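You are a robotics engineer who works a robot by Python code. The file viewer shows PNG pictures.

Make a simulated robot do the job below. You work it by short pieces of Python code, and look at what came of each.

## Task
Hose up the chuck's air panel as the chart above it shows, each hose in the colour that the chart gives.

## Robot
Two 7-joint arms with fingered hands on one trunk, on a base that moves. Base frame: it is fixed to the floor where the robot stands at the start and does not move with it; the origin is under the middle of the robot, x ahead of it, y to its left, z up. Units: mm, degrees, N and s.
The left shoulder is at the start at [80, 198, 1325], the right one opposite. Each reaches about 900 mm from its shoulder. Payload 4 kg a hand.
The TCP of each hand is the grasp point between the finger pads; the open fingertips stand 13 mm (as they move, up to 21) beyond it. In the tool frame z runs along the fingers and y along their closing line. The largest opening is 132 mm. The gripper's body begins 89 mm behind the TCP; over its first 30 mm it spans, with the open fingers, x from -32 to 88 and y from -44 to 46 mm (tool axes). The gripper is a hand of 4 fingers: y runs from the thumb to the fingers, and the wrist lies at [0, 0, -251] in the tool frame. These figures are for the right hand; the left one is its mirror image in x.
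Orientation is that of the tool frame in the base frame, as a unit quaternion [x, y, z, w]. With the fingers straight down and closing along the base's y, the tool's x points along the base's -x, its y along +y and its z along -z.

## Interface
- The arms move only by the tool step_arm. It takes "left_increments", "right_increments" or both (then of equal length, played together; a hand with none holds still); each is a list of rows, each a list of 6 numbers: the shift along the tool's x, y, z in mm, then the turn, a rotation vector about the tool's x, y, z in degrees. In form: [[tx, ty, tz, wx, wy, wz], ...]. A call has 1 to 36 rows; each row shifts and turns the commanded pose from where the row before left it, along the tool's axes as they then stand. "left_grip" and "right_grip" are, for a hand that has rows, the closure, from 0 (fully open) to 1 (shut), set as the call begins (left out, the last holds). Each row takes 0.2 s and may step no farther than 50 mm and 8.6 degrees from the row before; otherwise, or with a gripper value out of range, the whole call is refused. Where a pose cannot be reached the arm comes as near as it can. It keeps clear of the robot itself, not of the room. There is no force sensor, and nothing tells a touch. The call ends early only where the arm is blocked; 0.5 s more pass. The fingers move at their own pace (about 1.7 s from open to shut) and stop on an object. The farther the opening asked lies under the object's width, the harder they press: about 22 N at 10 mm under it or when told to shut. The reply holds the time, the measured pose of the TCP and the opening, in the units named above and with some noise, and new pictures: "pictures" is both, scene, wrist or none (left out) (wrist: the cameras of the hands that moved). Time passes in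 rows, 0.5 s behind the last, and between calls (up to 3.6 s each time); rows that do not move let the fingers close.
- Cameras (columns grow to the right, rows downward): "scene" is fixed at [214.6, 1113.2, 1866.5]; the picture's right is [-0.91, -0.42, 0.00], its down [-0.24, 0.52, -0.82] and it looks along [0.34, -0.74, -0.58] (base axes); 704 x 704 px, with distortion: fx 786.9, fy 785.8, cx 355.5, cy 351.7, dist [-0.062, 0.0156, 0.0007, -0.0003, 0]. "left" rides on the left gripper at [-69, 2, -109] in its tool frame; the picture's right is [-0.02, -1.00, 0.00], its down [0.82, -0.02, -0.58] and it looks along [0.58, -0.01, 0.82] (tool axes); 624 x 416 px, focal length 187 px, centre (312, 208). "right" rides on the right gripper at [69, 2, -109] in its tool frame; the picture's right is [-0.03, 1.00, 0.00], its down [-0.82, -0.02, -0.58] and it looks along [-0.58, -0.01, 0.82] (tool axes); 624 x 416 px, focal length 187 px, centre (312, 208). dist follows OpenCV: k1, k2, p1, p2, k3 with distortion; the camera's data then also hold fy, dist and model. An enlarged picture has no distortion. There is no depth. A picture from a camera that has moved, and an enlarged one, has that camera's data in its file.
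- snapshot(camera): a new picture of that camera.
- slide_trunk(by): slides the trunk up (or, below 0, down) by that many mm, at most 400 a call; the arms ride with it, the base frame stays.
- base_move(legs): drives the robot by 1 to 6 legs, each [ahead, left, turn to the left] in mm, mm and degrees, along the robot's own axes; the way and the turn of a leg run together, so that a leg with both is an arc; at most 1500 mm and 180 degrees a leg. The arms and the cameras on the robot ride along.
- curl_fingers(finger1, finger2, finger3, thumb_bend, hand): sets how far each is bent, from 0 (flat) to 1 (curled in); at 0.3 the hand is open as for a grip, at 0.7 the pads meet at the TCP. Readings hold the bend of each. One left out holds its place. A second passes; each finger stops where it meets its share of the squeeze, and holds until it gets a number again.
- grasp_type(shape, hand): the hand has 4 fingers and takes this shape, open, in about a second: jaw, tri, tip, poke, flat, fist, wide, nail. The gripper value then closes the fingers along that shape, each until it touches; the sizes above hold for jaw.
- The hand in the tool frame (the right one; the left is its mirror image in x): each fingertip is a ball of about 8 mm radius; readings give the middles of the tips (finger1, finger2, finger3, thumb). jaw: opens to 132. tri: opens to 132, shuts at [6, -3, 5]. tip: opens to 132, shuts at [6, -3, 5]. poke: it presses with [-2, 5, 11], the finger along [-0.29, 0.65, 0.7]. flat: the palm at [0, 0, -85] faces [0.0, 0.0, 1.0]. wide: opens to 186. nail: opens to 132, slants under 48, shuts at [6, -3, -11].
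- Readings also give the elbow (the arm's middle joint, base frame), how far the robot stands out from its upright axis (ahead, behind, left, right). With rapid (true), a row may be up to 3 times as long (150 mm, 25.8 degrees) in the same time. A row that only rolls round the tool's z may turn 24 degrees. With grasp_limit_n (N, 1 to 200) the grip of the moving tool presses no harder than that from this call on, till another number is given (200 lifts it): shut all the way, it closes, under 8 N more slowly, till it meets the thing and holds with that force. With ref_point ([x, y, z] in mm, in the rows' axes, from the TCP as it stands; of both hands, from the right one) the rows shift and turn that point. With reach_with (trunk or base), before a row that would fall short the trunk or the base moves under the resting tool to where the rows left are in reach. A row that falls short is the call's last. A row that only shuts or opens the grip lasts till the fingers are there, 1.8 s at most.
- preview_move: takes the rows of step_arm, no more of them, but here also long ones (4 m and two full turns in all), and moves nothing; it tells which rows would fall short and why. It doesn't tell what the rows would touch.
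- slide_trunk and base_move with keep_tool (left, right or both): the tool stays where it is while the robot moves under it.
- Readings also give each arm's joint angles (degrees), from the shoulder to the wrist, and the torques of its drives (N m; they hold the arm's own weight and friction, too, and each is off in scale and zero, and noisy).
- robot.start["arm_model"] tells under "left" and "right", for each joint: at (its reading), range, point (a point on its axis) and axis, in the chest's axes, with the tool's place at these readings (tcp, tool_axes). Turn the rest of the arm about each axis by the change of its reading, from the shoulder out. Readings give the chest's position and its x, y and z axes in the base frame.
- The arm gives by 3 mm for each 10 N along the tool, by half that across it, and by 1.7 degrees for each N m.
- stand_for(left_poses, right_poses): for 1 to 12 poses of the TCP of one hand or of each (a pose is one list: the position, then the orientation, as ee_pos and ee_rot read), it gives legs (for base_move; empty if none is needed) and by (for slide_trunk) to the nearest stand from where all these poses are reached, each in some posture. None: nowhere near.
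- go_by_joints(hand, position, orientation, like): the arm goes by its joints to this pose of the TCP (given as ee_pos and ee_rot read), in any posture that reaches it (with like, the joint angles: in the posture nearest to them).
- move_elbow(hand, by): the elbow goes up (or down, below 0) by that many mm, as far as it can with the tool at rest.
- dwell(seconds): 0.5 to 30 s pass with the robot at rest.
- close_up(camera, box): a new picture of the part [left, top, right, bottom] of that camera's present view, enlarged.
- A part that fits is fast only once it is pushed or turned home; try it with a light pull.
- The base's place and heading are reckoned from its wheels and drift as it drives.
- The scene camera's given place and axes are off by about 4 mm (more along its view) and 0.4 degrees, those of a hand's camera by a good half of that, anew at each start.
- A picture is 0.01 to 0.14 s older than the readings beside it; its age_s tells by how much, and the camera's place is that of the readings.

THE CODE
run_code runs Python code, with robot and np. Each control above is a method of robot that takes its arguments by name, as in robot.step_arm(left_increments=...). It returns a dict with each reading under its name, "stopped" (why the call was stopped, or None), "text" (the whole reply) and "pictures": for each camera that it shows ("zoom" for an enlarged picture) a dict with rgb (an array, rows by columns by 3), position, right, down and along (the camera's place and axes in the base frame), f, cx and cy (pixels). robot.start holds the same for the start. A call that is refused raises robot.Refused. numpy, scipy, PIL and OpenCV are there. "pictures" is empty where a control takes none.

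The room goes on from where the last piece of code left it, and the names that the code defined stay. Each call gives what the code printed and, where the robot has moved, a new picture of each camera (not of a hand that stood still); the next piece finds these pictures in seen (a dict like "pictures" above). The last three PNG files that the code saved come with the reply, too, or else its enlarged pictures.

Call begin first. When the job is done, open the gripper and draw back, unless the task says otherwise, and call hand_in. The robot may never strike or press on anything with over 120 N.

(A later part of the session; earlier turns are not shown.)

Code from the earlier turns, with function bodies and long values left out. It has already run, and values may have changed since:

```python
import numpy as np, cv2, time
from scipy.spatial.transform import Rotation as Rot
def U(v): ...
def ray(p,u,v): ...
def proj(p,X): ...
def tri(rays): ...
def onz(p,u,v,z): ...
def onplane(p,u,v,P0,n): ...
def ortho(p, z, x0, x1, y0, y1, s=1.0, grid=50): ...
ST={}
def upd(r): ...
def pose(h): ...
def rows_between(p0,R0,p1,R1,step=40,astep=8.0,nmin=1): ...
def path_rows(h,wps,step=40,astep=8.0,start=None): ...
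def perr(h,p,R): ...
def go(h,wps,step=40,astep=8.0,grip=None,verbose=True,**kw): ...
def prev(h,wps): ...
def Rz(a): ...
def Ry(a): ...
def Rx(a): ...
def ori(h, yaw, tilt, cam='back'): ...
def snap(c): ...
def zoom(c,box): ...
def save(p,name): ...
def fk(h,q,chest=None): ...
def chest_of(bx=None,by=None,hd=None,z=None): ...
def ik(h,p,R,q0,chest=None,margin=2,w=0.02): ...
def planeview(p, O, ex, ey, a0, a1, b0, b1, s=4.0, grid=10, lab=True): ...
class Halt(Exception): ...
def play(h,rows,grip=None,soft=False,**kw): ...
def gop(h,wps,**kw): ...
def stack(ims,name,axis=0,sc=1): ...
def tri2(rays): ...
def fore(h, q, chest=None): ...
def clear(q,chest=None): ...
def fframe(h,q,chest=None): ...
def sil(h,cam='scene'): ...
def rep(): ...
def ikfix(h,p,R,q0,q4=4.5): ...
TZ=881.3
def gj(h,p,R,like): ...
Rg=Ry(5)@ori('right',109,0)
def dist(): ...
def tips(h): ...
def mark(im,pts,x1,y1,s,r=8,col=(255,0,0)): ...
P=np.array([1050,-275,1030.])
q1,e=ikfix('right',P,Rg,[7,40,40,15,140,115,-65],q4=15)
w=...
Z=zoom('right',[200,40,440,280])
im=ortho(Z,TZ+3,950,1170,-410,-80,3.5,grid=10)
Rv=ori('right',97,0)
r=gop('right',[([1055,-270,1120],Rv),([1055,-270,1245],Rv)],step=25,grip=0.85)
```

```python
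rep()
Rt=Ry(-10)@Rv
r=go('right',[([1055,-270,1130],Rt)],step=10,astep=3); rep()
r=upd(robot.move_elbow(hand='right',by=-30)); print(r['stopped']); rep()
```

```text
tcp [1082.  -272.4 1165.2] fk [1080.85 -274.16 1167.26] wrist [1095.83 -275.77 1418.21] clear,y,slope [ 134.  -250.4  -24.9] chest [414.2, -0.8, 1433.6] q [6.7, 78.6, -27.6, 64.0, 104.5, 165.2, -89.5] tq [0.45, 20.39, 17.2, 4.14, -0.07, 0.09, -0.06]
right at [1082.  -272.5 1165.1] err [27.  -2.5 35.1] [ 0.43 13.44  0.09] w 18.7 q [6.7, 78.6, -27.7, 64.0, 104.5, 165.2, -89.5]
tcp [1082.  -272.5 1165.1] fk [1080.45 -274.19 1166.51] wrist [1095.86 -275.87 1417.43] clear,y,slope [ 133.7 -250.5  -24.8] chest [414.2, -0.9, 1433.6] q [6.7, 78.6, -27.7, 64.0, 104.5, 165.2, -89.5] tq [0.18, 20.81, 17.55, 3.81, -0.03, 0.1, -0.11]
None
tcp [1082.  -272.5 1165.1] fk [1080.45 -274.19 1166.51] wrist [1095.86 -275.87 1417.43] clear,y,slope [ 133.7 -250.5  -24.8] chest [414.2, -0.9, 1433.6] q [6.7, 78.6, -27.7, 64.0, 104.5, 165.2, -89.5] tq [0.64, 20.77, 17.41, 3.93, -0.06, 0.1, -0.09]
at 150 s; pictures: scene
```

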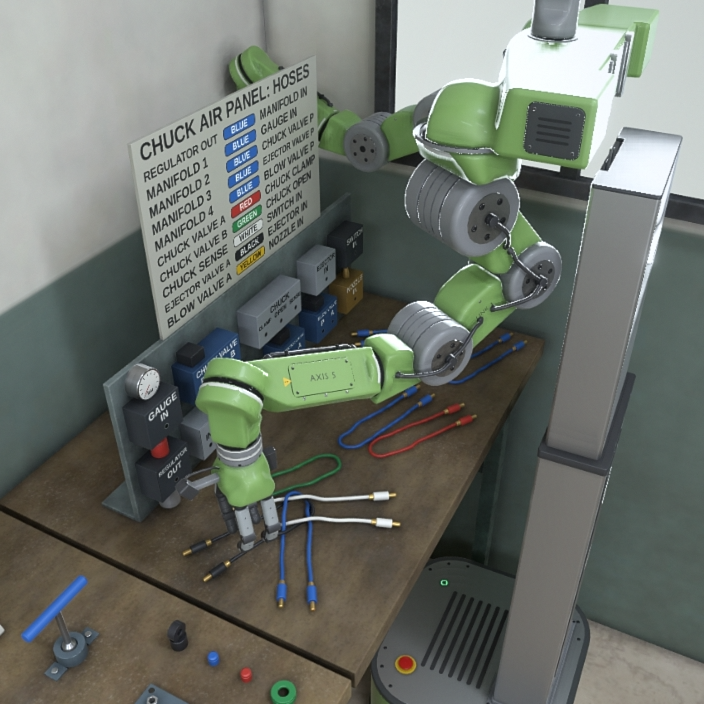

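```python
p,R=pose('right')
print(prev('right',[([1055,-270,1130],Rt)]))
r=play('right',[list(map(float,R.T@np.array([-4,0,-4.])))+[0,0,0]],soft=True); print(r['text'])
```

```text
right hand would fall short: row 1 (row 1: joint 3, 6 at its end (1 is at the shoulder); short by 44.0 mm and 14.0 degrees; another posture of the arm reaches the last pose; with reach_with the robot looks for a place from which the rows are in reach)
right fingertips at the last pose, as now bent (base frame): [[1039.0, -290.0, 1125.0], [1036.0, -254.0, 1125.0], [1069.0, -250.0, 1131.0], [1074.0, -286.0, 1131.0]]
time_s: 150.5
left_ee_pos: [684.1, 485.4, 1013.0]
left_ee_rot: [-0.46, 0.888, -0.001, 0.001]
left_width: 21.4
left_shape: jaw
left_bend: [0.64, 0.64, 0.64, 0.64]
left_fingertips: [[-18.3, 18.2, 5.0], [17.8, 17.1, 5.4], [18.0, -17.5, 5.2], [-18.8, -17.2, 5.2]]
left_joint angles: [57.6, -41.4, 90.7, 55.0, 48.0, -131.1, 135.5]
left_joint torques: [0.2, 6.61, 12.32, 6.63, 0.19, 0.16, 0.14]
left_elbow: [511.8, 229.3, 1224.9]
right_ee_pos: [1082.0, -272.5, 1165.2]
right_ee_rot: [0.748, -0.663, -0.026, 0.018]
right_width: 18.7
right_shape: jaw
right_bend: [0.64, 0.64, 0.64, 0.64]
right_fingertips: [[18.3, 18.6, 5.0], [-17.9, 16.4, 4.9], [-17.9, -16.4, 4.5], [17.9, -17.7, 5.5]]
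right_joint angles: [6.7, 78.6, -27.7, 64.0, 104.5, 165.2, -89.5]
right_joint torques: [0.46, 20.44, 17.53, 3.98, -0.03, 0.11, -0.08]
right_elbow: [804.4, -238.9, 1323.1]
right hand out of reach, approached as far as the arm can: row 1 (row 1: joint 3, 6 at its end (1 is at the shoulder); short by 5.0 mm and 0.0 degrees)
right joints allow a turn about the tool's z of: [0.0, 0.0]
trunk travel left (down, up): [-843.0, -3.0]
robot x, y, heading: [407.1, 2.8, -0.6]
stands out: [741.0, 275.0, 573.0, 363.0]
chest position: [414.2, -0.9, 1433.6]
chest axes: [[1.0, -0.0083, -0.0025], [0.0083, 1.0, -0.0003], [0.0025, 0.0002, 1.0]]
at 150 s; pictures: scene
```

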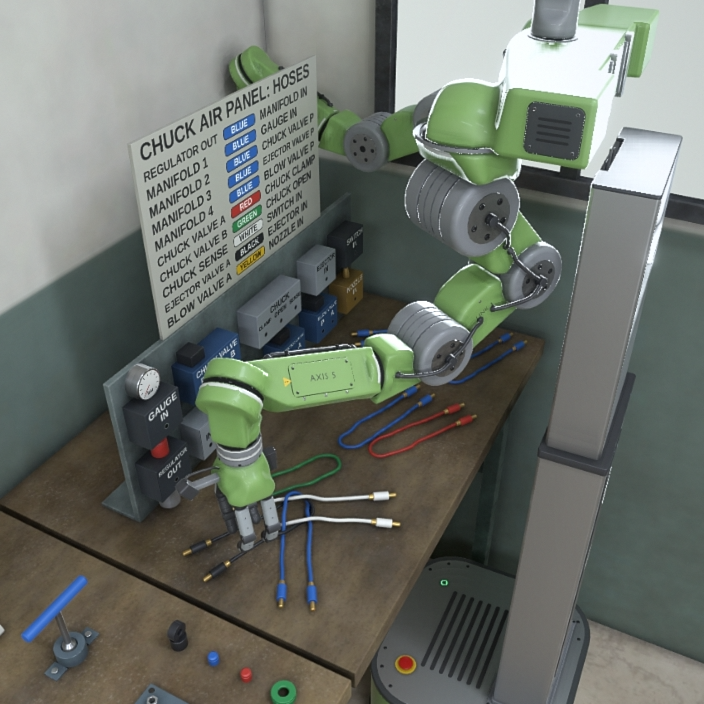

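```python
def play(h,rows,grip=None,soft=False,**kw):
    r=None
    for i in range(0,len(rows),36):
        a={h+'_increments':rows[i:i+36]}
        if grip is not None: a[h+'_grip']=float(grip)
        r=upd(robot.step_arm(**a,**kw))
        bad=r['stopped'] or next((l for l in r['text'].split('\n') if 'out of reach' in l),None)
        if bad:
            print('STOPPED',bad,pose(h)[0],ST[h+'_joint angles'])
            if soft: break
            raise Halt(bad)
    return r
r=upd(robot.base_move(legs=[[-40,0,0]])); print(r['stopped'],r['robot x, y, heading']); rep()
p,R=pose('right')
for d,t in (([0,0,-20],0),([10,0,-20],0),([20,0,-10],0),([10,0,0],-3),([20,0,0],-5),([0,0,-60],0),([0,0,-10],-2)):
    print(d,t,prev('right',[(p+d,Ry(t)@R)]).split('\n')[0][:150])
```

```text
None [367.4, 1.4, -0.4]
tcp [1038.  -273.3 1167.5] fk [1035.56 -274.49 1169.02] wrist [1049.46 -276.02 1420.03] clear,y,slope [ 153.8 -256.4  -25.3] chest [368.7, -0.8, 1433.1] q [6.7, 78.8, -28.2, 64.6, 104.0, 165.7, -90.0] tq [0.4, 19.89, 17.07, 3.66, -0.01, 0.18, -0.12]
[0, 0, -20] 0 every row is in reach
[10, 0, -20] 0 every row is in reach
[20, 0, -10] 0 every row is in reach
[10, 0, 0] -3 every row is in reach
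[20, 0, 0] -5 every row is in reach
[0, 0, -60] 0 every row is in reach
[0, 0, -10] -2 every row is in reach
at 152 s; pictures: scene, right, left
```

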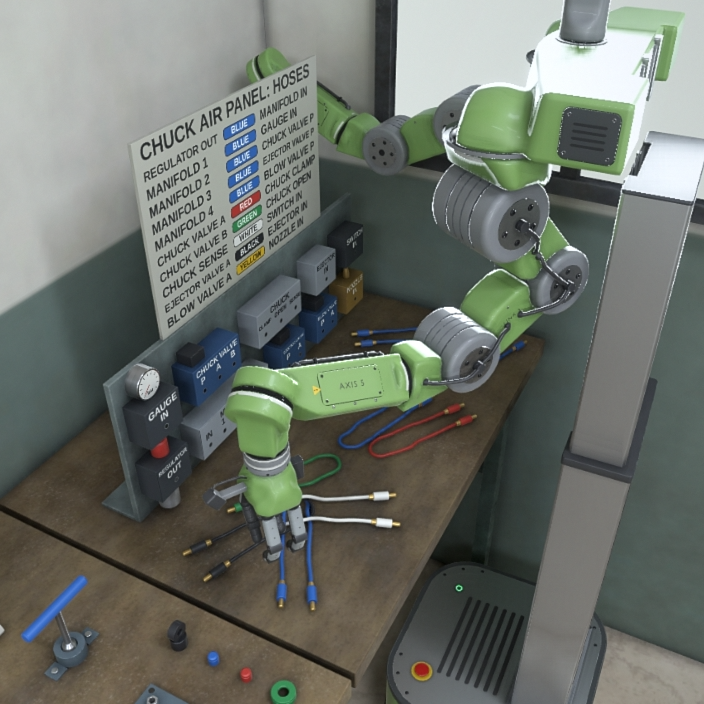

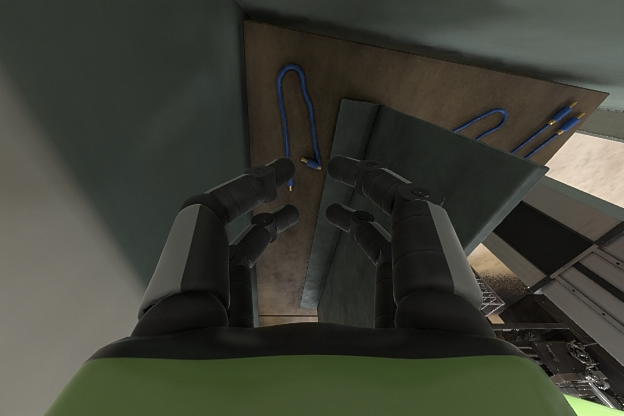

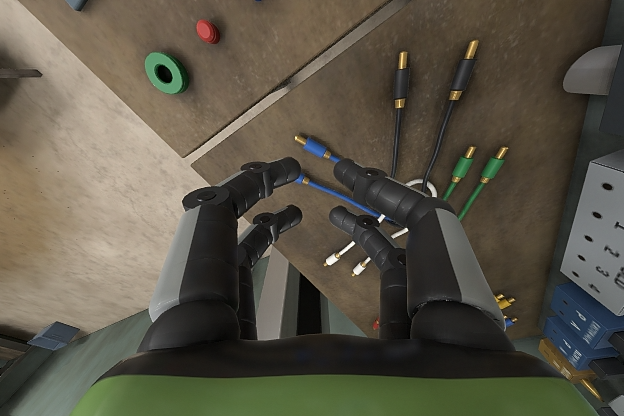

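```python
r=gop('right',[([1050,-273,1110],Rv),([1066,-273,1060],Rv)],step=12); rep(); print(dist())
r=upd(robot.move_elbow(hand='right',by=80)); print(r['stopped']); rep(); print(dist())
```

```text
right at [1068.7 -272.1 1061.7] err [2.7 0.9 1.7] [ 0.06  0.41 -0.19] w 18.7 q [6.3, 71.7, -18.1, 44.1, 138.4, 121.1, -55.2]
tcp [1068.7 -272.1 1061.7] fk [1067.82 -272.55 1063.59] wrist [1069.05 -272.34 1314.99] clear,y,slope [ 114.4 -251.5   -7.6] chest [373.7, 0.4, 1434.1] q [6.3, 71.7, -18.1, 44.1, 138.4, 121.1, -55.2] tq [0.58, 20.48, 18.7, 4.27, -0.14, 0.12, -0.13]
634.4091341492159
None
tcp [1068.7 -272.3 1061.7] fk [1068.1  -272.23 1064.09] wrist [1068.94 -272.28 1315.49] clear,y,slope [ 118.6 -251.4   -6.5] chest [373.5, 0.4, 1434.1] q [6.3, 77.0, -26.6, 46.2, 139.5, 119.3, -54.2] tq [0.6, 20.65, 17.96, 4.31, -0.09, 0.11, -0.11]
634.3806021836498
at 156 s; pictures: scene, right, left
```

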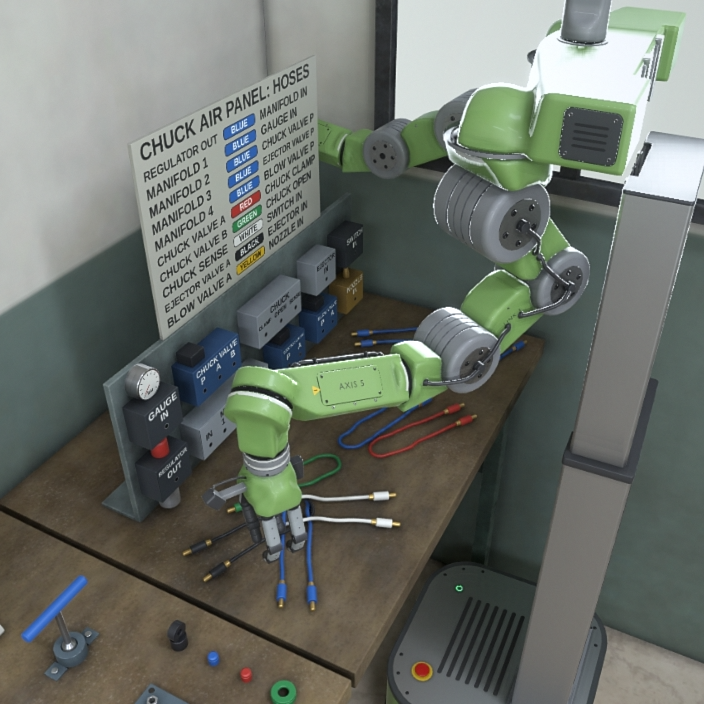

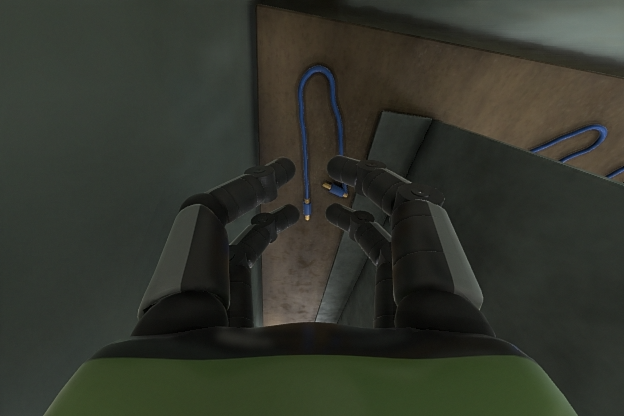

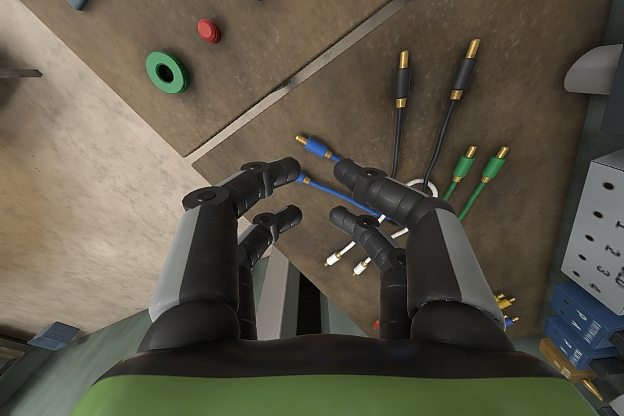

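```python
def wrist_for(zw,yw,D):
    _,_,pts=fk('right',ST['right_joint angles']); S=pts[1]
    return np.array([S[0]+np.sqrt(D*D-(zw-S[2])**2-(yw-S[1])**2),yw,zw])
def arcto(zt,yw,D,R):
    # TCP height zt, wrist at distance D from the shoulder; increments from the model's own wrist
    _,Rm,pts=fk('right',ST['right_joint angles']); p,_=pose('right')
    off=(p-251*pose('right')[1][:,2])-pts[5]
    W=wrist_for(zt-251*R[2,2]-off[2],yw,D)+off
    go('right',[(W+251*R[:,2],R)],step=8,astep=2,verbose=False,soft=True); rep(); print(' dist',round(dist(),1))
arcto(1055,-273,643,Rv)
for i in range(2):
    r=upd(robot.move_elbow(hand='right',by=80)); rep(); print(dist())
```

```text
tcp [1075.  -273.7 1053.5] fk [1075.74 -273.33 1056.36] wrist [1074.84 -274.07 1307.76] clear,y,slope [ 125.3 -252.2   -2. ] chest [373.7, 0.4, 1434.1] q [6.4, 78.1, -22.8, 36.8, 143.6, 112.1, -50.4] tq [0.55, 21.1, 18.66, 3.97, -0.08, 0.06, -0.08]
 dist 641.6
tcp [1074.8 -274.  1053.6] fk [1075.1  -274.3  1055.19] wrist [1074.38 -275.08 1306.59] clear,y,slope [ 166.  -253.3   12.2] chest [373.5, -0.6, 1426.5] q [6.4, 91.1, -20.9, 7.7, 152.5, 92.8, -41.5] tq [0.51, 21.72, 17.97, 4.11, -0.03, 0.14, -0.09]
640.1502257057269
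tcp [1076.9 -273.8 1052.3] fk [1075.5  -274.09 1053.31] wrist [1074.58 -274.73 1304.71] clear,y,slope [ 163.7 -252.9   12. ] chest [373.5, -0.2, 1426.5] q [6.4, 90.5, -20.7, 8.3, 152.4, 93.0, -41.6] tq [0.24, 21.38, 17.96, 3.82, -0.06, 0.06, -0.05]
640.7128357182524
at 160 s; pictures: scene, right
```

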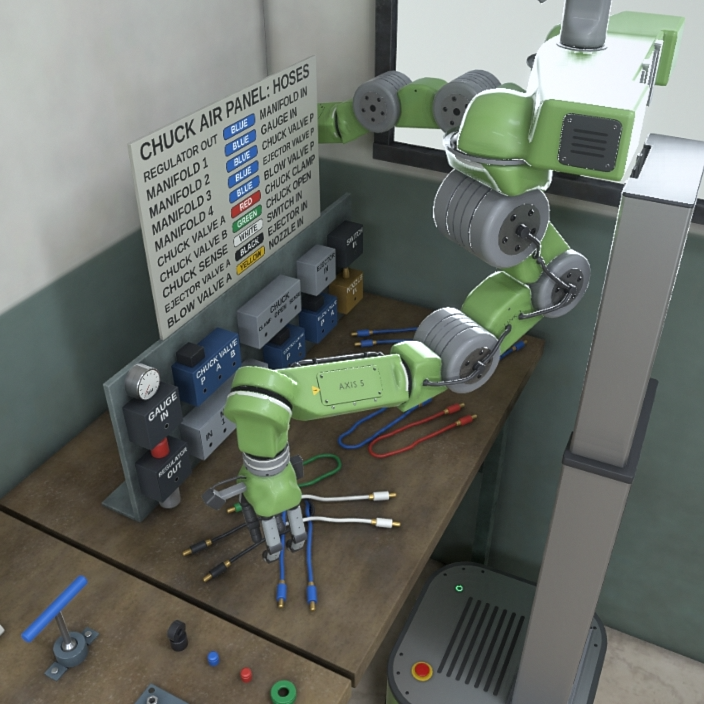

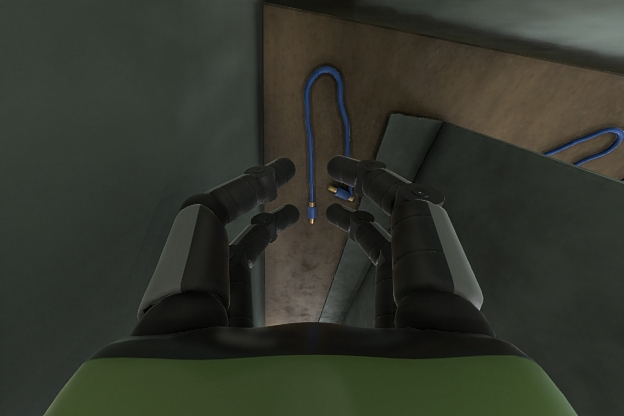

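```python
for zt in (1025,1000,975,955):
    arcto(zt,-273,637.5,Rv)
    if clear(ST['right_joint angles'])[0]<75 or ST['right_joint angles'][3]>16: break
```

```text
tcp [1066.1 -271.2 1025.6] fk [1066.37 -272.1  1028.65] wrist [1065.65 -272.74 1280.05] clear,y,slope [ 148.3 -252.3   16.3] chest [373.5, -0.4, 1426.4] q [6.3, 91.4, -23.5, 5.9, 154.6, 87.5, -39.8] tq [0.76, 21.11, 17.81, 3.48, -0.09, 0.06, -0.03]
 dist 636.9
tcp [1061.  -273.4 1000.7] fk [1060.86 -273.78 1003.08] wrist [1060.44 -274.21 1254.48] clear,y,slope [ 125.7 -253.8   17.7] chest [373.5, -0.4, 1426.4] q [6.5, 88.2, -23.5, 7.7, 155.2, 85.8, -38.9] tq [0.47, 21.39, 17.63, 3.36, 0.03, 0.07, -0.05]
 dist 638.5
tcp [1053.8 -272.2  975.8] fk [1052.87 -272.31  976.24] wrist [1052.7  -271.12 1227.63] clear,y,slope [ 103.1 -252.2   20. ] chest [373.5, -0.4, 1426.4] q [6.3, 85.9, -24.3, 8.5, 155.9, 82.9, -37.4] tq [0.4, 21.2, 17.23, 3.45, 0.01, 0.1, -0.05]
 dist 638.6
tcp [1042.9 -274.7  954.1] fk [1043.7  -273.93  955.16] wrist [1042.41 -275.23 1206.56] clear,y,slope [  86.5 -256.3   23. ] chest [373.4, -0.5, 1426.4] q [6.8, 85.7, -26.3, 7.7, 158.0, 78.9, -36.8] tq [0.33, 20.93, 17.15, 3.42, -0.03, 0.1, -0.09]
 dist 636.4
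at 165 s; pictures: scene, right
```

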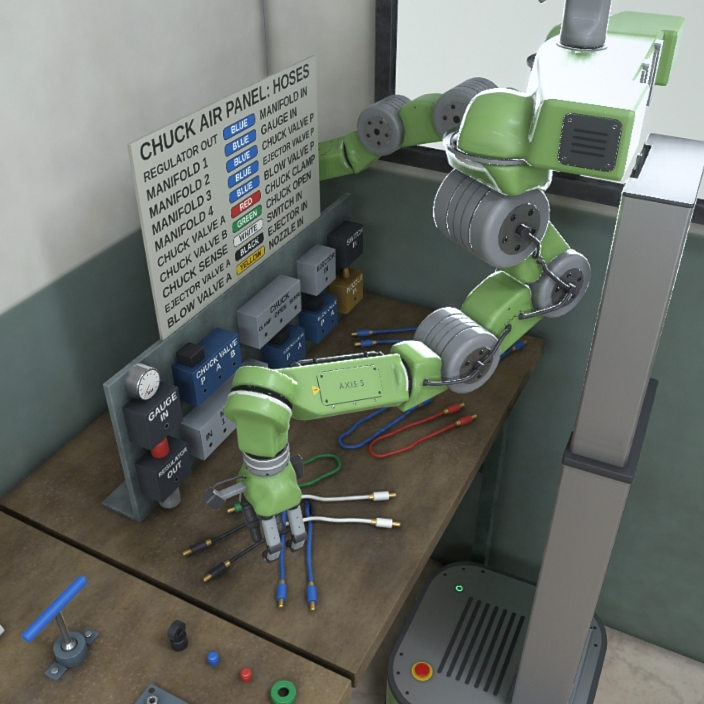

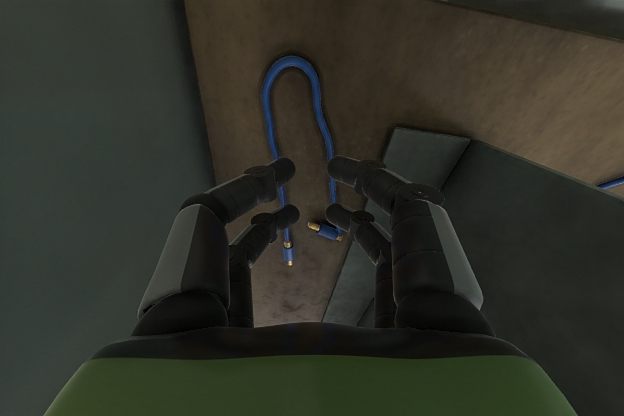

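```python
r=upd(robot.base_move(legs=[[42,-24,0]])); print(r['stopped'],r['robot x, y, heading'],r['stands out']); rep()
arcto(935,-250,638,Rv)
def hmap(z0=3,x0=990,x1=1160,y0=-410,y1=-120,s=4):
    Z=zoom('right',[190,50,450,310])
    im=ortho(Z,TZ+z0,x0,x1,y0,y1,s,grid=10); mark(im,tips('right'),x1,y1,s); im.save('map.png'); print(tips('right')); return Z
Z=hmap()
```

```text
None [412.5, -28.6, -0.5] [743.0, 275.0, 572.0, 364.0]
tcp [1088.6 -298.9  952.3] fk [1088.25 -298.49  951.59] wrist [1088.36 -300.26 1202.99] clear,y,slope [ 101.6 -275.5   23.1] chest [420.2, -25.7, 1426.6] q [6.8, 85.3, -26.1, 8.0, 157.9, 79.2, -36.8] tq [0.41, 20.17, 17.48, 3.97, 0.03, 0.23, -0.1]
tcp [1084.6 -248.7  937.2] fk [1084.69 -249.61  938.51] wrist [1082.32 -248.41 1189.89] clear,y,slope [  91.6 -240.2   24.8] chest [414.8, -23.7, 1422.2] q [2.0, 84.9, -26.2, 6.6, 158.3, 76.3, -30.7] tq [0.43, 19.76, 17.23, 3.54, -0.03, 0.23, -0.17]
 dist 635.5
[[1068.38 -269.14  932.21]
 [1066.17 -232.94  932.15]
 [1099.77 -228.43  932.69]
 [1104.37 -264.34  931.85]]
at 169 s; pictures: scene, right, left, map.png
```

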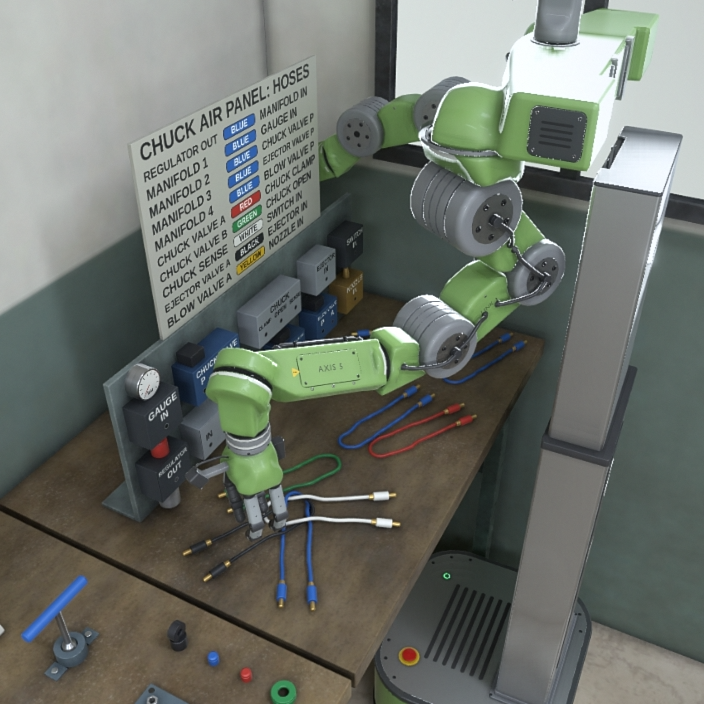

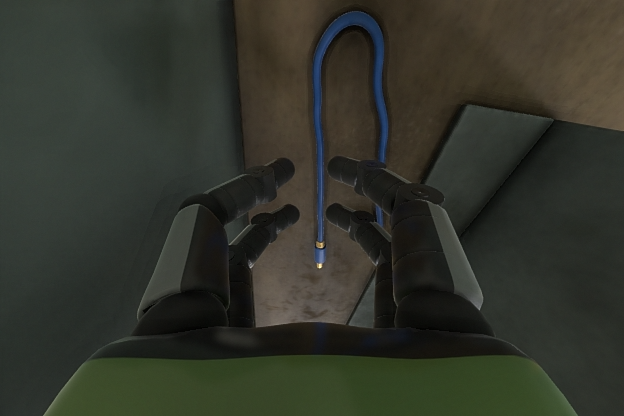

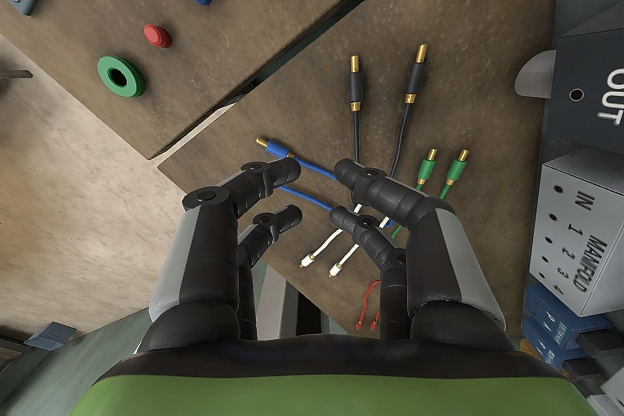

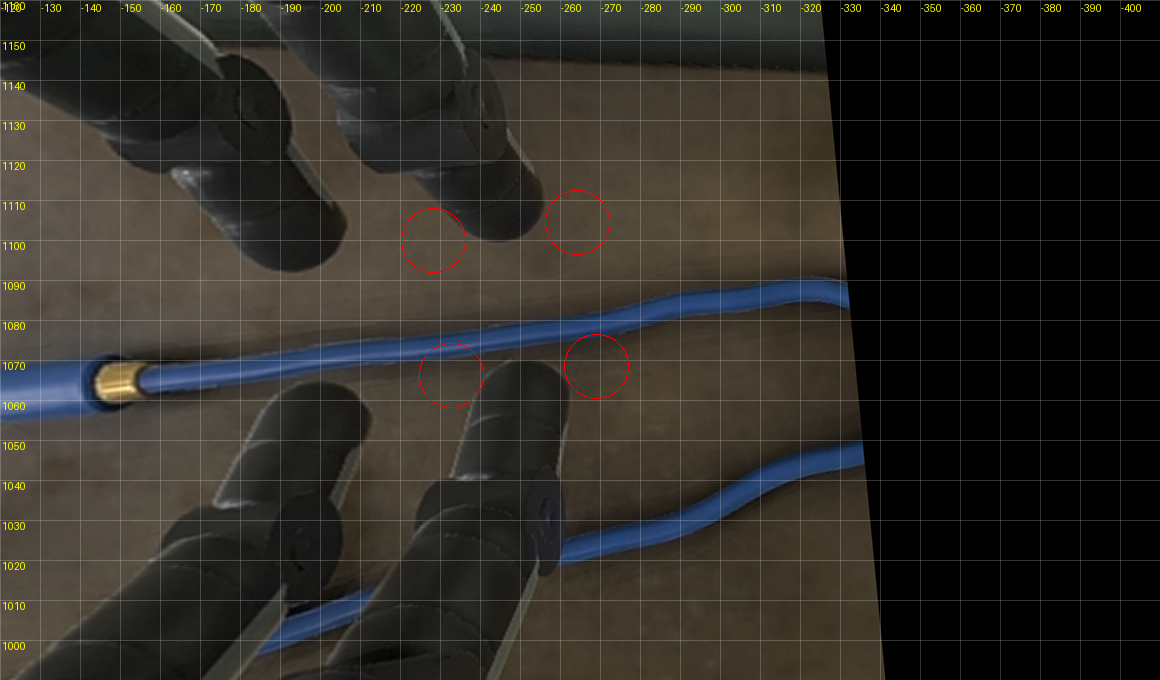

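```python
go('right',[([1076.5,-248,917],Rv)],step=6,verbose=False,grip=0.88); rep(); print(dist())
dz=893-pose('right')[0][2]
assert clear(ST['right_joint angles'])[0]+0.9*dz>46
r=upd(robot.slide_trunk(by=float(dz))); rep()
Z=hmap(x0=1030,x1=1120,y0=-300,y1=-190,s=8)
```

```text
tcp [1078.  -248.8  916.1] fk [1077.15 -249.42  917.89] wrist [1076.63 -250.45 1169.29] clear,y,slope [  72.3 -241.9   25.4] chest [415.0, -24.0, 1422.2] q [2.2, 81.4, -25.4, 8.7, 158.9, 76.1, -31.1] tq [0.2, 20.6, 16.33, 3.26, 0.0, 0.04, -0.06]
637.9154825230721
tcp [1076.6 -249.3  894.1] fk [1077.26 -249.07  895.36] wrist [1076.41 -249.79 1146.76] clear,y,slope [  52.1 -241.2   25.5] chest [414.5, -23.3, 1398.5] q [2.2, 81.5, -25.1, 8.2, 158.9, 75.9, -31.0] tq [0.23, 18.57, 15.4, 3.41, 0.11, 0.21, -0.09]
[[1063.6  -268.1   888.61]
 [1058.44 -233.27  888.7 ]
 [1090.86 -229.01  889.1 ]
 [1095.03 -264.76  888.9 ]]
at 171 s; pictures: scene, right, left, map.png
```

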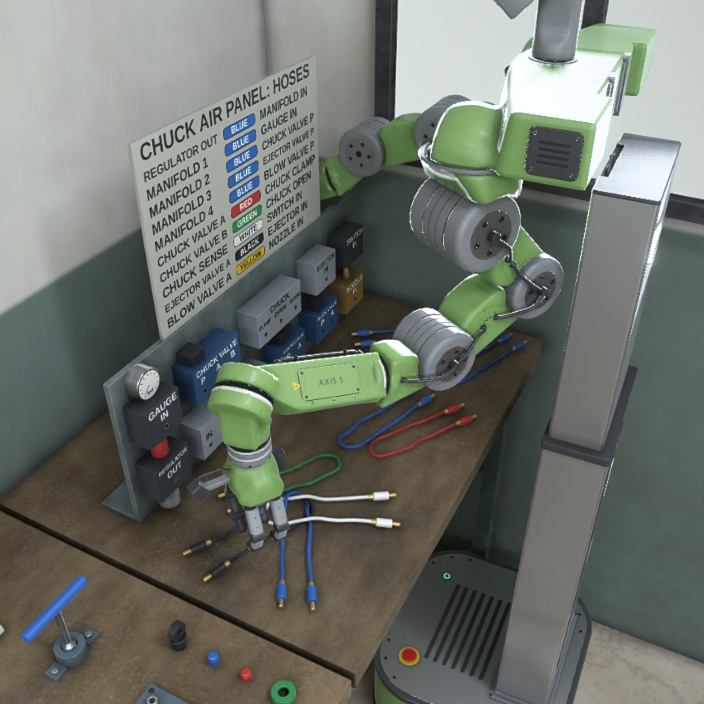

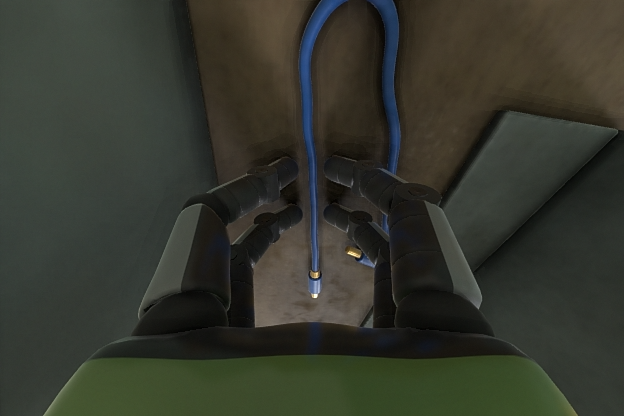

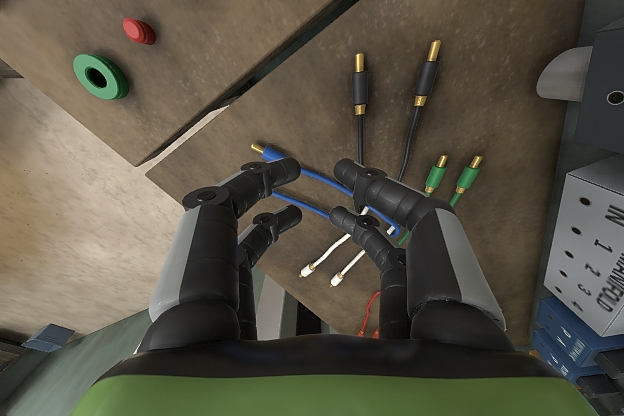

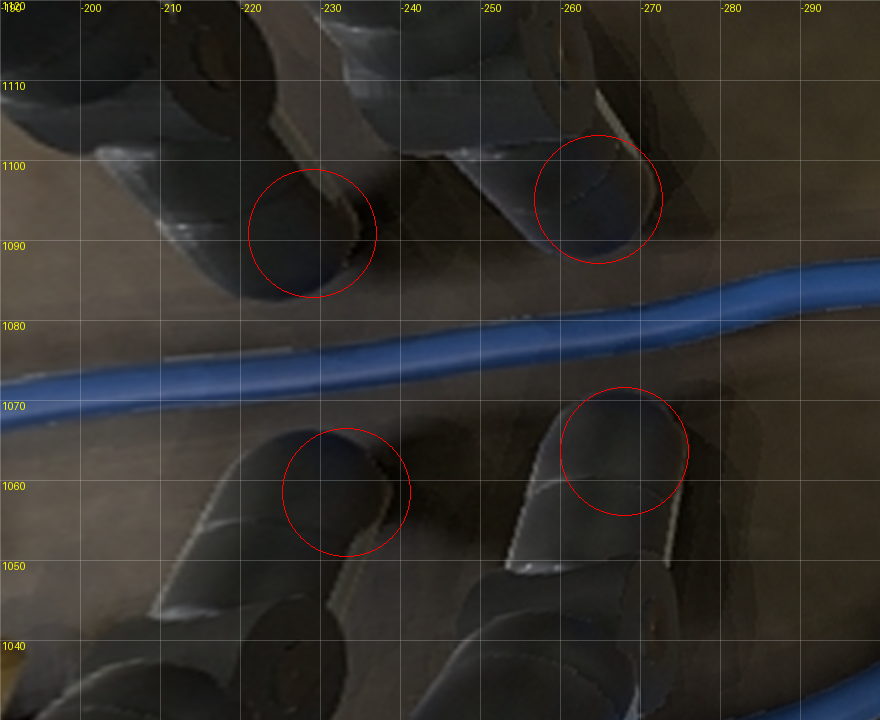

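```python
r=play('right',[[0]*6]*8,grip=0.99,grasp_limit_n=5); rep(); print(ST['right_width'],ST['right_fingertips'])
Z1=zoom('right',[260,130,370,240])
r=upd(robot.slide_trunk(by=17)); rep(); print(ST['right_width'],ST['right_fingertips'])
Z2=zoom('right',[260,130,370,240])
```

```text
tcp [1076.  -248.4  896.2] fk [1076.37 -247.85  896.8 ] wrist [1075.9  -249.35 1148.19] clear,y,slope [  52.7 -240.8   25.3] chest [413.4, -22.8, 1398.6] q [2.2, 81.5, -25.0, 8.2, 159.0, 76.2, -31.2] tq [0.64, 16.92, 13.22, 2.73, -0.08, 0.0, -0.08]
0.0 [[18.3, 7.2, 6.4], [-18.1, 7.0, 7.3], [-17.5, -5.9, 7.1], [18.2, -4.8, 6.1]]
tcp [1075.4 -248.7  910.2] fk [1073.94 -248.43  912.44] wrist [1073.89 -249.58 1163.84] clear,y,slope [  67.  -241.1   25.6] chest [412.8, -23.2, 1416.6] q [2.2, 81.8, -25.8, 8.4, 159.0, 75.9, -31.0] tq [0.43, 19.51, 17.35, 3.57, -0.14, 0.17, -0.12]
0.0 [[18.3, 7.2, 6.4], [-18.1, 7.0, 7.3], [-17.5, -5.9, 7.1], [18.2, -4.8, 6.1]]
at 174 s; pictures: scene, right, left, 230_zoom.png, 232_zoom.png
```

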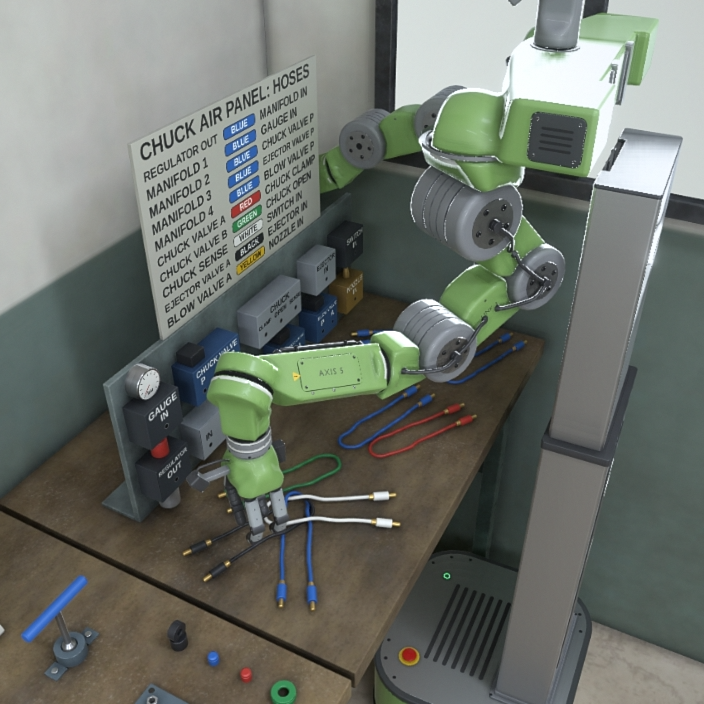

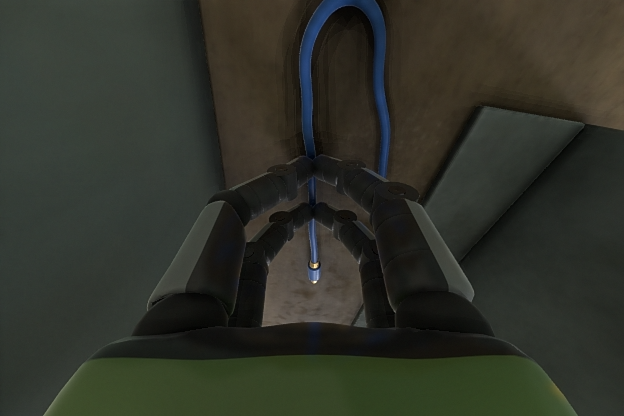

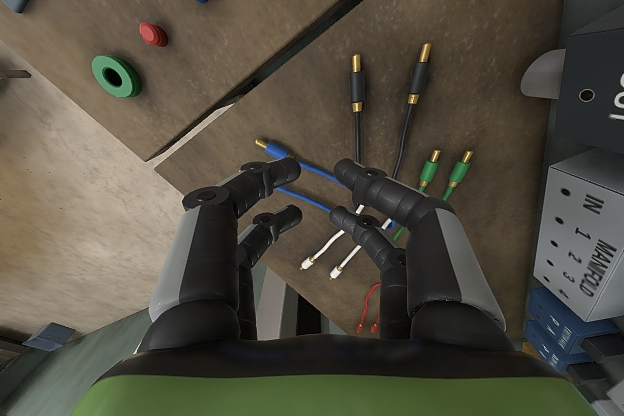

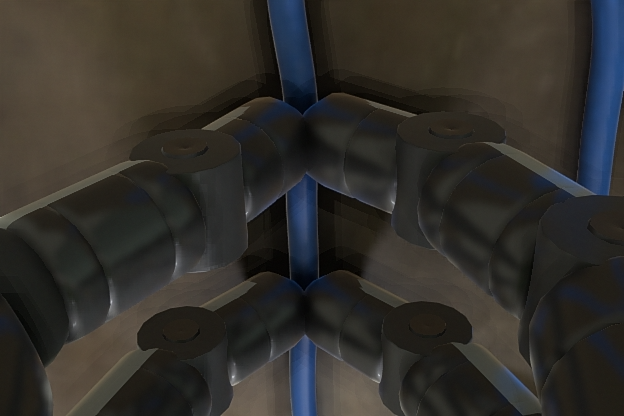

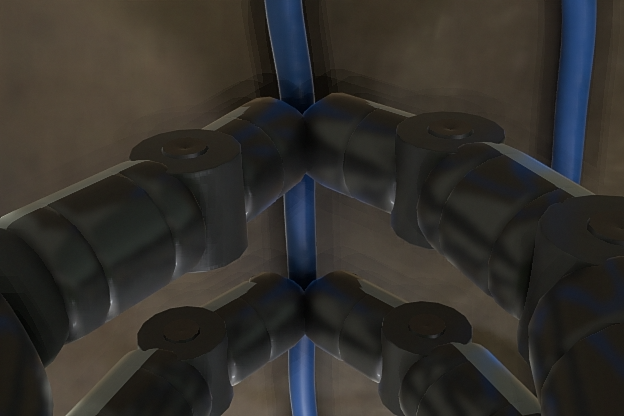

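```python
go('right',[([1071,-299,909],Rv)],step=5,verbose=False); rep(); print(dist())
r=upd(robot.slide_trunk(by=-10)); rep()
r=play('right',[[0]*6]*3,grip=0.86)
r=upd(robot.slide_trunk(by=28)); rep()
Z=hmap()
```

```text
tcp [1072.4 -299.7  910.1] fk [1070.87 -300.1   911.18] wrist [1070.01 -299.26 1162.58] clear,y,slope [  65.9 -276.1   26.1] chest [413.9, -24.1, 1414.9] q [7.0, 82.3, -25.9, 7.6, 158.8, 75.1, -35.3] tq [0.5, 19.93, 17.25, 3.75, 0.01, 0.11, -0.13]
636.5995403260304
tcp [1073.6 -301.1  900.1] fk [1071.05 -300.66  901.25] wrist [1069.9  -299.64 1152.65] clear,y,slope [  57.  -276.5   26.1] chest [413.2, -24.4, 1405.2] q [7.0, 81.3, -23.9, 6.6, 158.8, 75.0, -35.3] tq [0.39, 20.17, 16.57, 3.44, 0.01, 0.05, -0.09]
tcp [1072.8 -299.6  924. ] fk [1069.78 -299.48  923.93] wrist [1069.2  -298.66 1175.33] clear,y,slope [  77.9 -275.6   26.4] chest [413.1, -23.5, 1427.1] q [7.0, 82.1, -24.8, 6.4, 158.9, 74.8, -35.2] tq [0.56, 20.49, 16.66, 3.19, 0.0, 0.09, -0.07]
[[1057.06 -319.43  918.91]
 [1054.03 -283.13  919.25]
 [1087.76 -279.61  918.89]
 [1092.5  -315.91  918.25]]
at 180 s; pictures: scene, right, left, map.png
```

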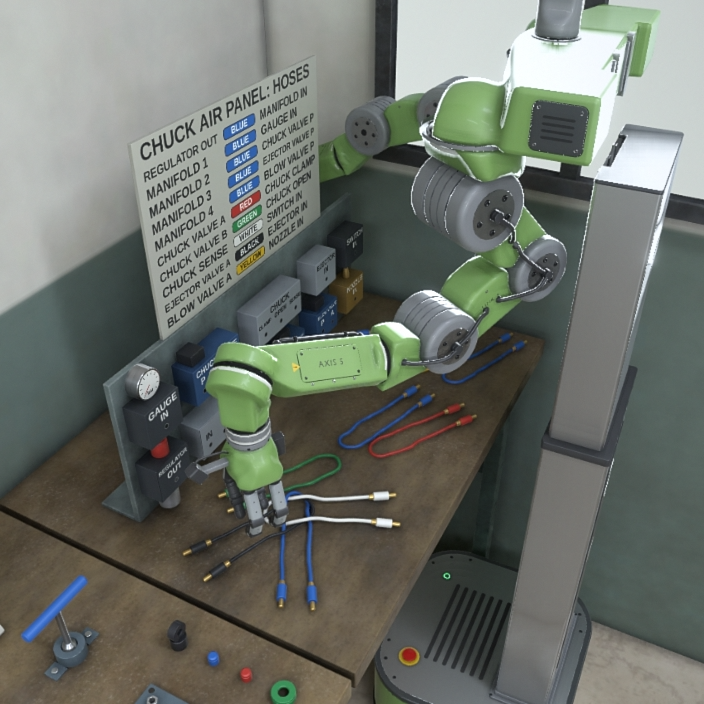

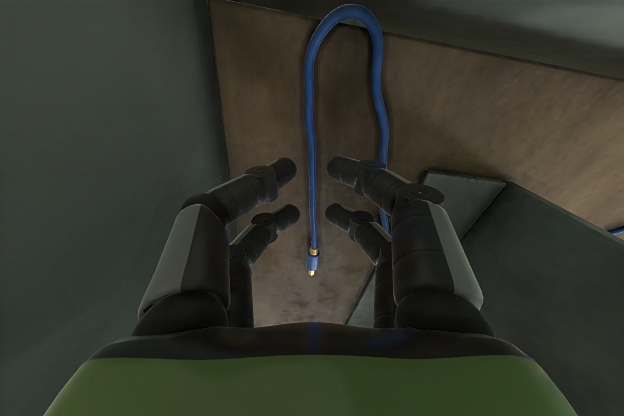

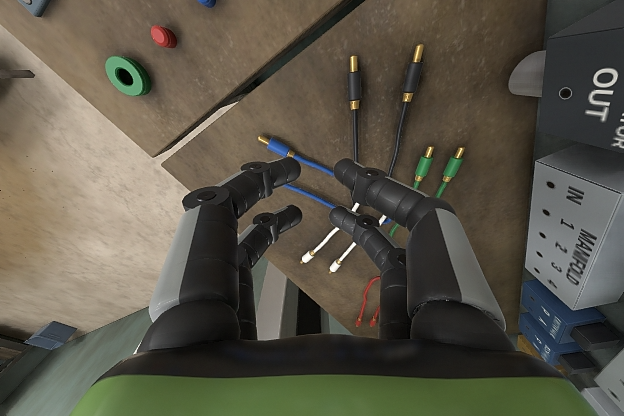

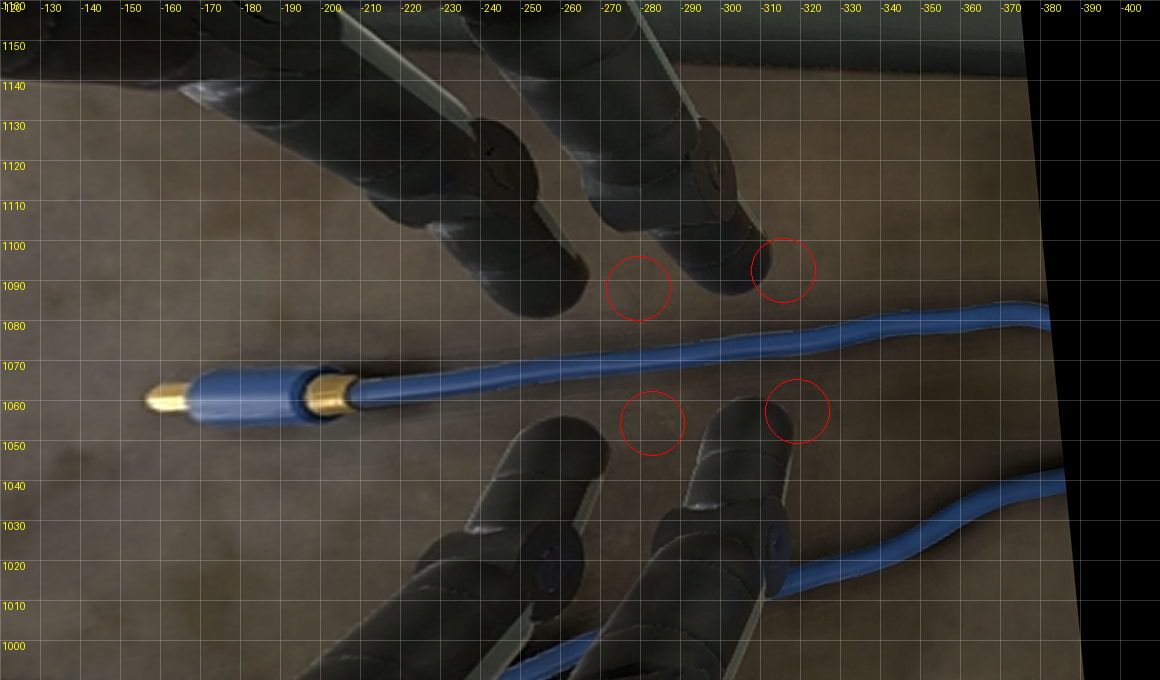

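```python
Rp=Ry(3.5)@Rx(16)@ori('right',92,0)
tipc=np.array([1061,-190,TZ+8.8]); Pg=tipc-Rp@np.array([18,0,5.]); print(Pg,Pg-251*Rp[:,2])
p,R=pose('right')
# three short steps along the arc
for t in (0.34,0.67,1.0):
    Rk=R@Rot.from_rotvec(Rot.from_matrix(R.T@Rp).as_rotvec()*t).as_matrix()
    zw=1175+(Pg[2]-251*Rp[2,2]+28-1175)*t
    arcto(zw+251*Rk[2,2],-299+t*(Pg[1]-251*Rp[1,2]+299),637.5,Rk)
r=play('right',[[0]*6]*2,grip=0.8)
Z=hmap(6.5,x0=1010,x1=1110,y0=-250,y1=-130,s=8)
```

```text
[1060.97 -174.09  899.88] [1075.7  -243.27 1140.71]
tcp [1067.4 -255.4  923.5] fk [1065.49 -256.25  924.39] wrist [1070.68 -280.08 1174.61] clear,y,slope [  78.4 -262.5   26.7] chest [413.2, -23.2, 1427.1] q [5.2, 82.2, -24.8, 6.0, 164.2, 76.9, -35.1] tq [0.96, 20.37, 16.81, 3.29, 0.05, 0.19, -0.16]
 dist 636.0
tcp [1068. -217.  923.] fk [1067.04 -217.31  924.34] wrist [1079.16 -262.43 1171.36] clear,y,slope [  54.1 -250.2   18.4] chest [414.8, -24.5, 1433.2] q [3.3, 73.9, -25.5, 23.3, 164.0, 89.8, -36.6] tq [0.86, 19.41, 16.83, 3.4, 0.14, 0.22, -0.08]
 dist 644.6
STOPPED right hand out of reach, approached as far as the arm can: row 1 (row 1: joint 3, 5 at its end (1 is at the shoulder); short by 8.0 mm and 1.0 degrees) [1065.9 -215.9  922.1] [3.4, 74.4, -26.3, 23.3, 164.2, 89.5, -36.6]
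tcp [1065.9 -215.9  922.1] fk [1066.08 -217.96  923.58] wrist [1078.36 -263.41 1170.54] clear,y,slope [  54.  -250.9   18.7] chest [414.8, -24.5, 1433.2] q [3.4, 74.4, -26.3, 23.3, 164.2, 89.5, -36.6] tq [0.48, 20.15, 17.29, 3.68, 0.12, 0.24, -0.09]
 dist 644.3
[[1046.24 -233.43  914.94]
 [1043.7  -199.25  921.02]
 [1085.36 -196.04  919.56]
 [1087.95 -231.12  913.41]]
at 184 s; pictures: scene, right, map.png
```

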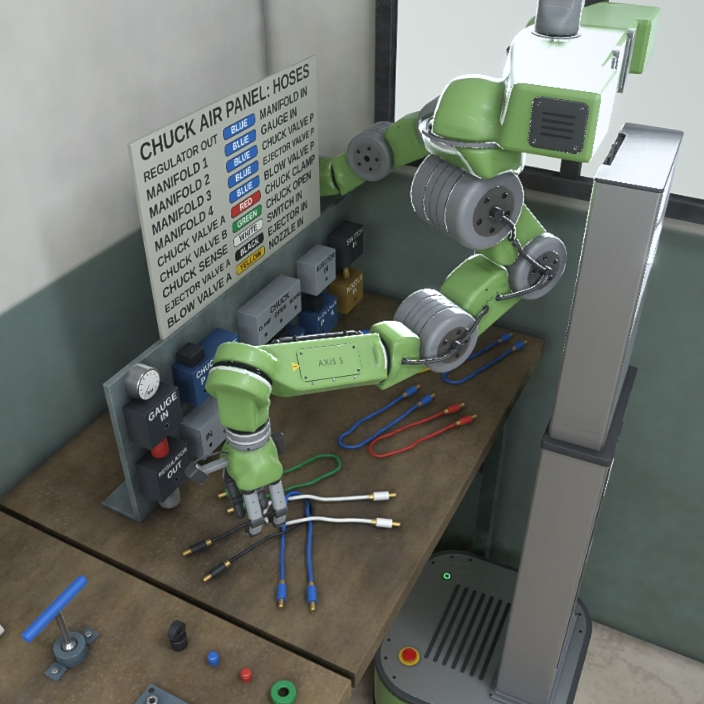

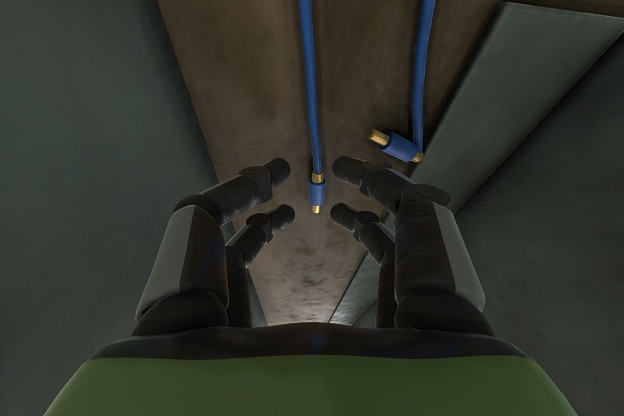

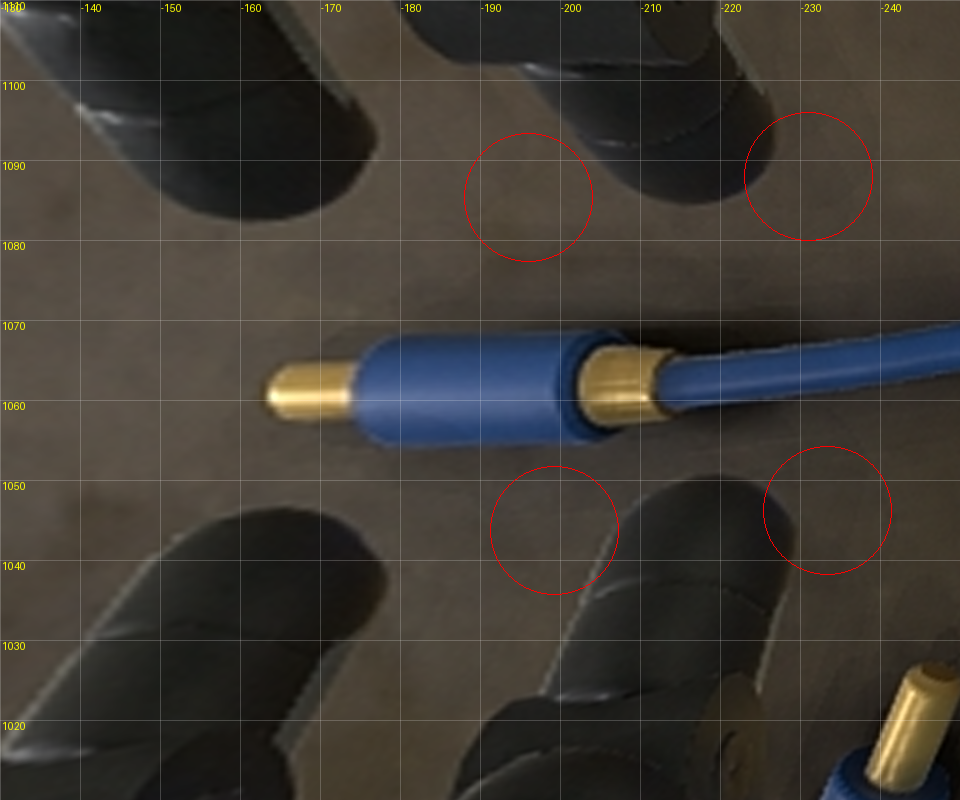

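```python
Rp=Ry(3.0)@Rx(4)@ori('right',92,0)
p,R=pose('right'); W=p-251*R[:,2]
Wn=W+[-1,10,4]
go('right',[(Wn+251*Rp[:,2],Rp)],step=6,astep=2,verbose=False,soft=True); rep(); print(dist())
r=upd(robot.move_elbow(hand='right',by=80)); rep(); print(dist())
```

```text
tcp [1068.2 -237.1  927.3] fk [1065.91 -236.13  929.38] wrist [1077.84 -253.67 1179.88] clear,y,slope [  33.4 -244.1    9.2] chest [413.4, -24.0, 1429.8] q [2.5, 68.5, -27.7, 40.0, 152.7, 100.8, -36.5] tq [-0.56, 11.97, 9.28, 2.47, 0.01, 0.11, 0.0]
639.4821285268647
tcp [1065.8 -234.8  924.6] fk [1063.99 -234.21  925.04] wrist [1077.86 -251.94 1175.43] clear,y,slope [  35.8 -242.7   11.4] chest [414.0, -23.3, 1431.2] q [2.4, 69.7, -28.0, 37.0, 153.8, 98.5, -35.6] tq [0.4, 19.4, 16.28, 3.76, 0.01, 0.1, -0.13]
641.187471684162
at 187 s; pictures: scene, right
```

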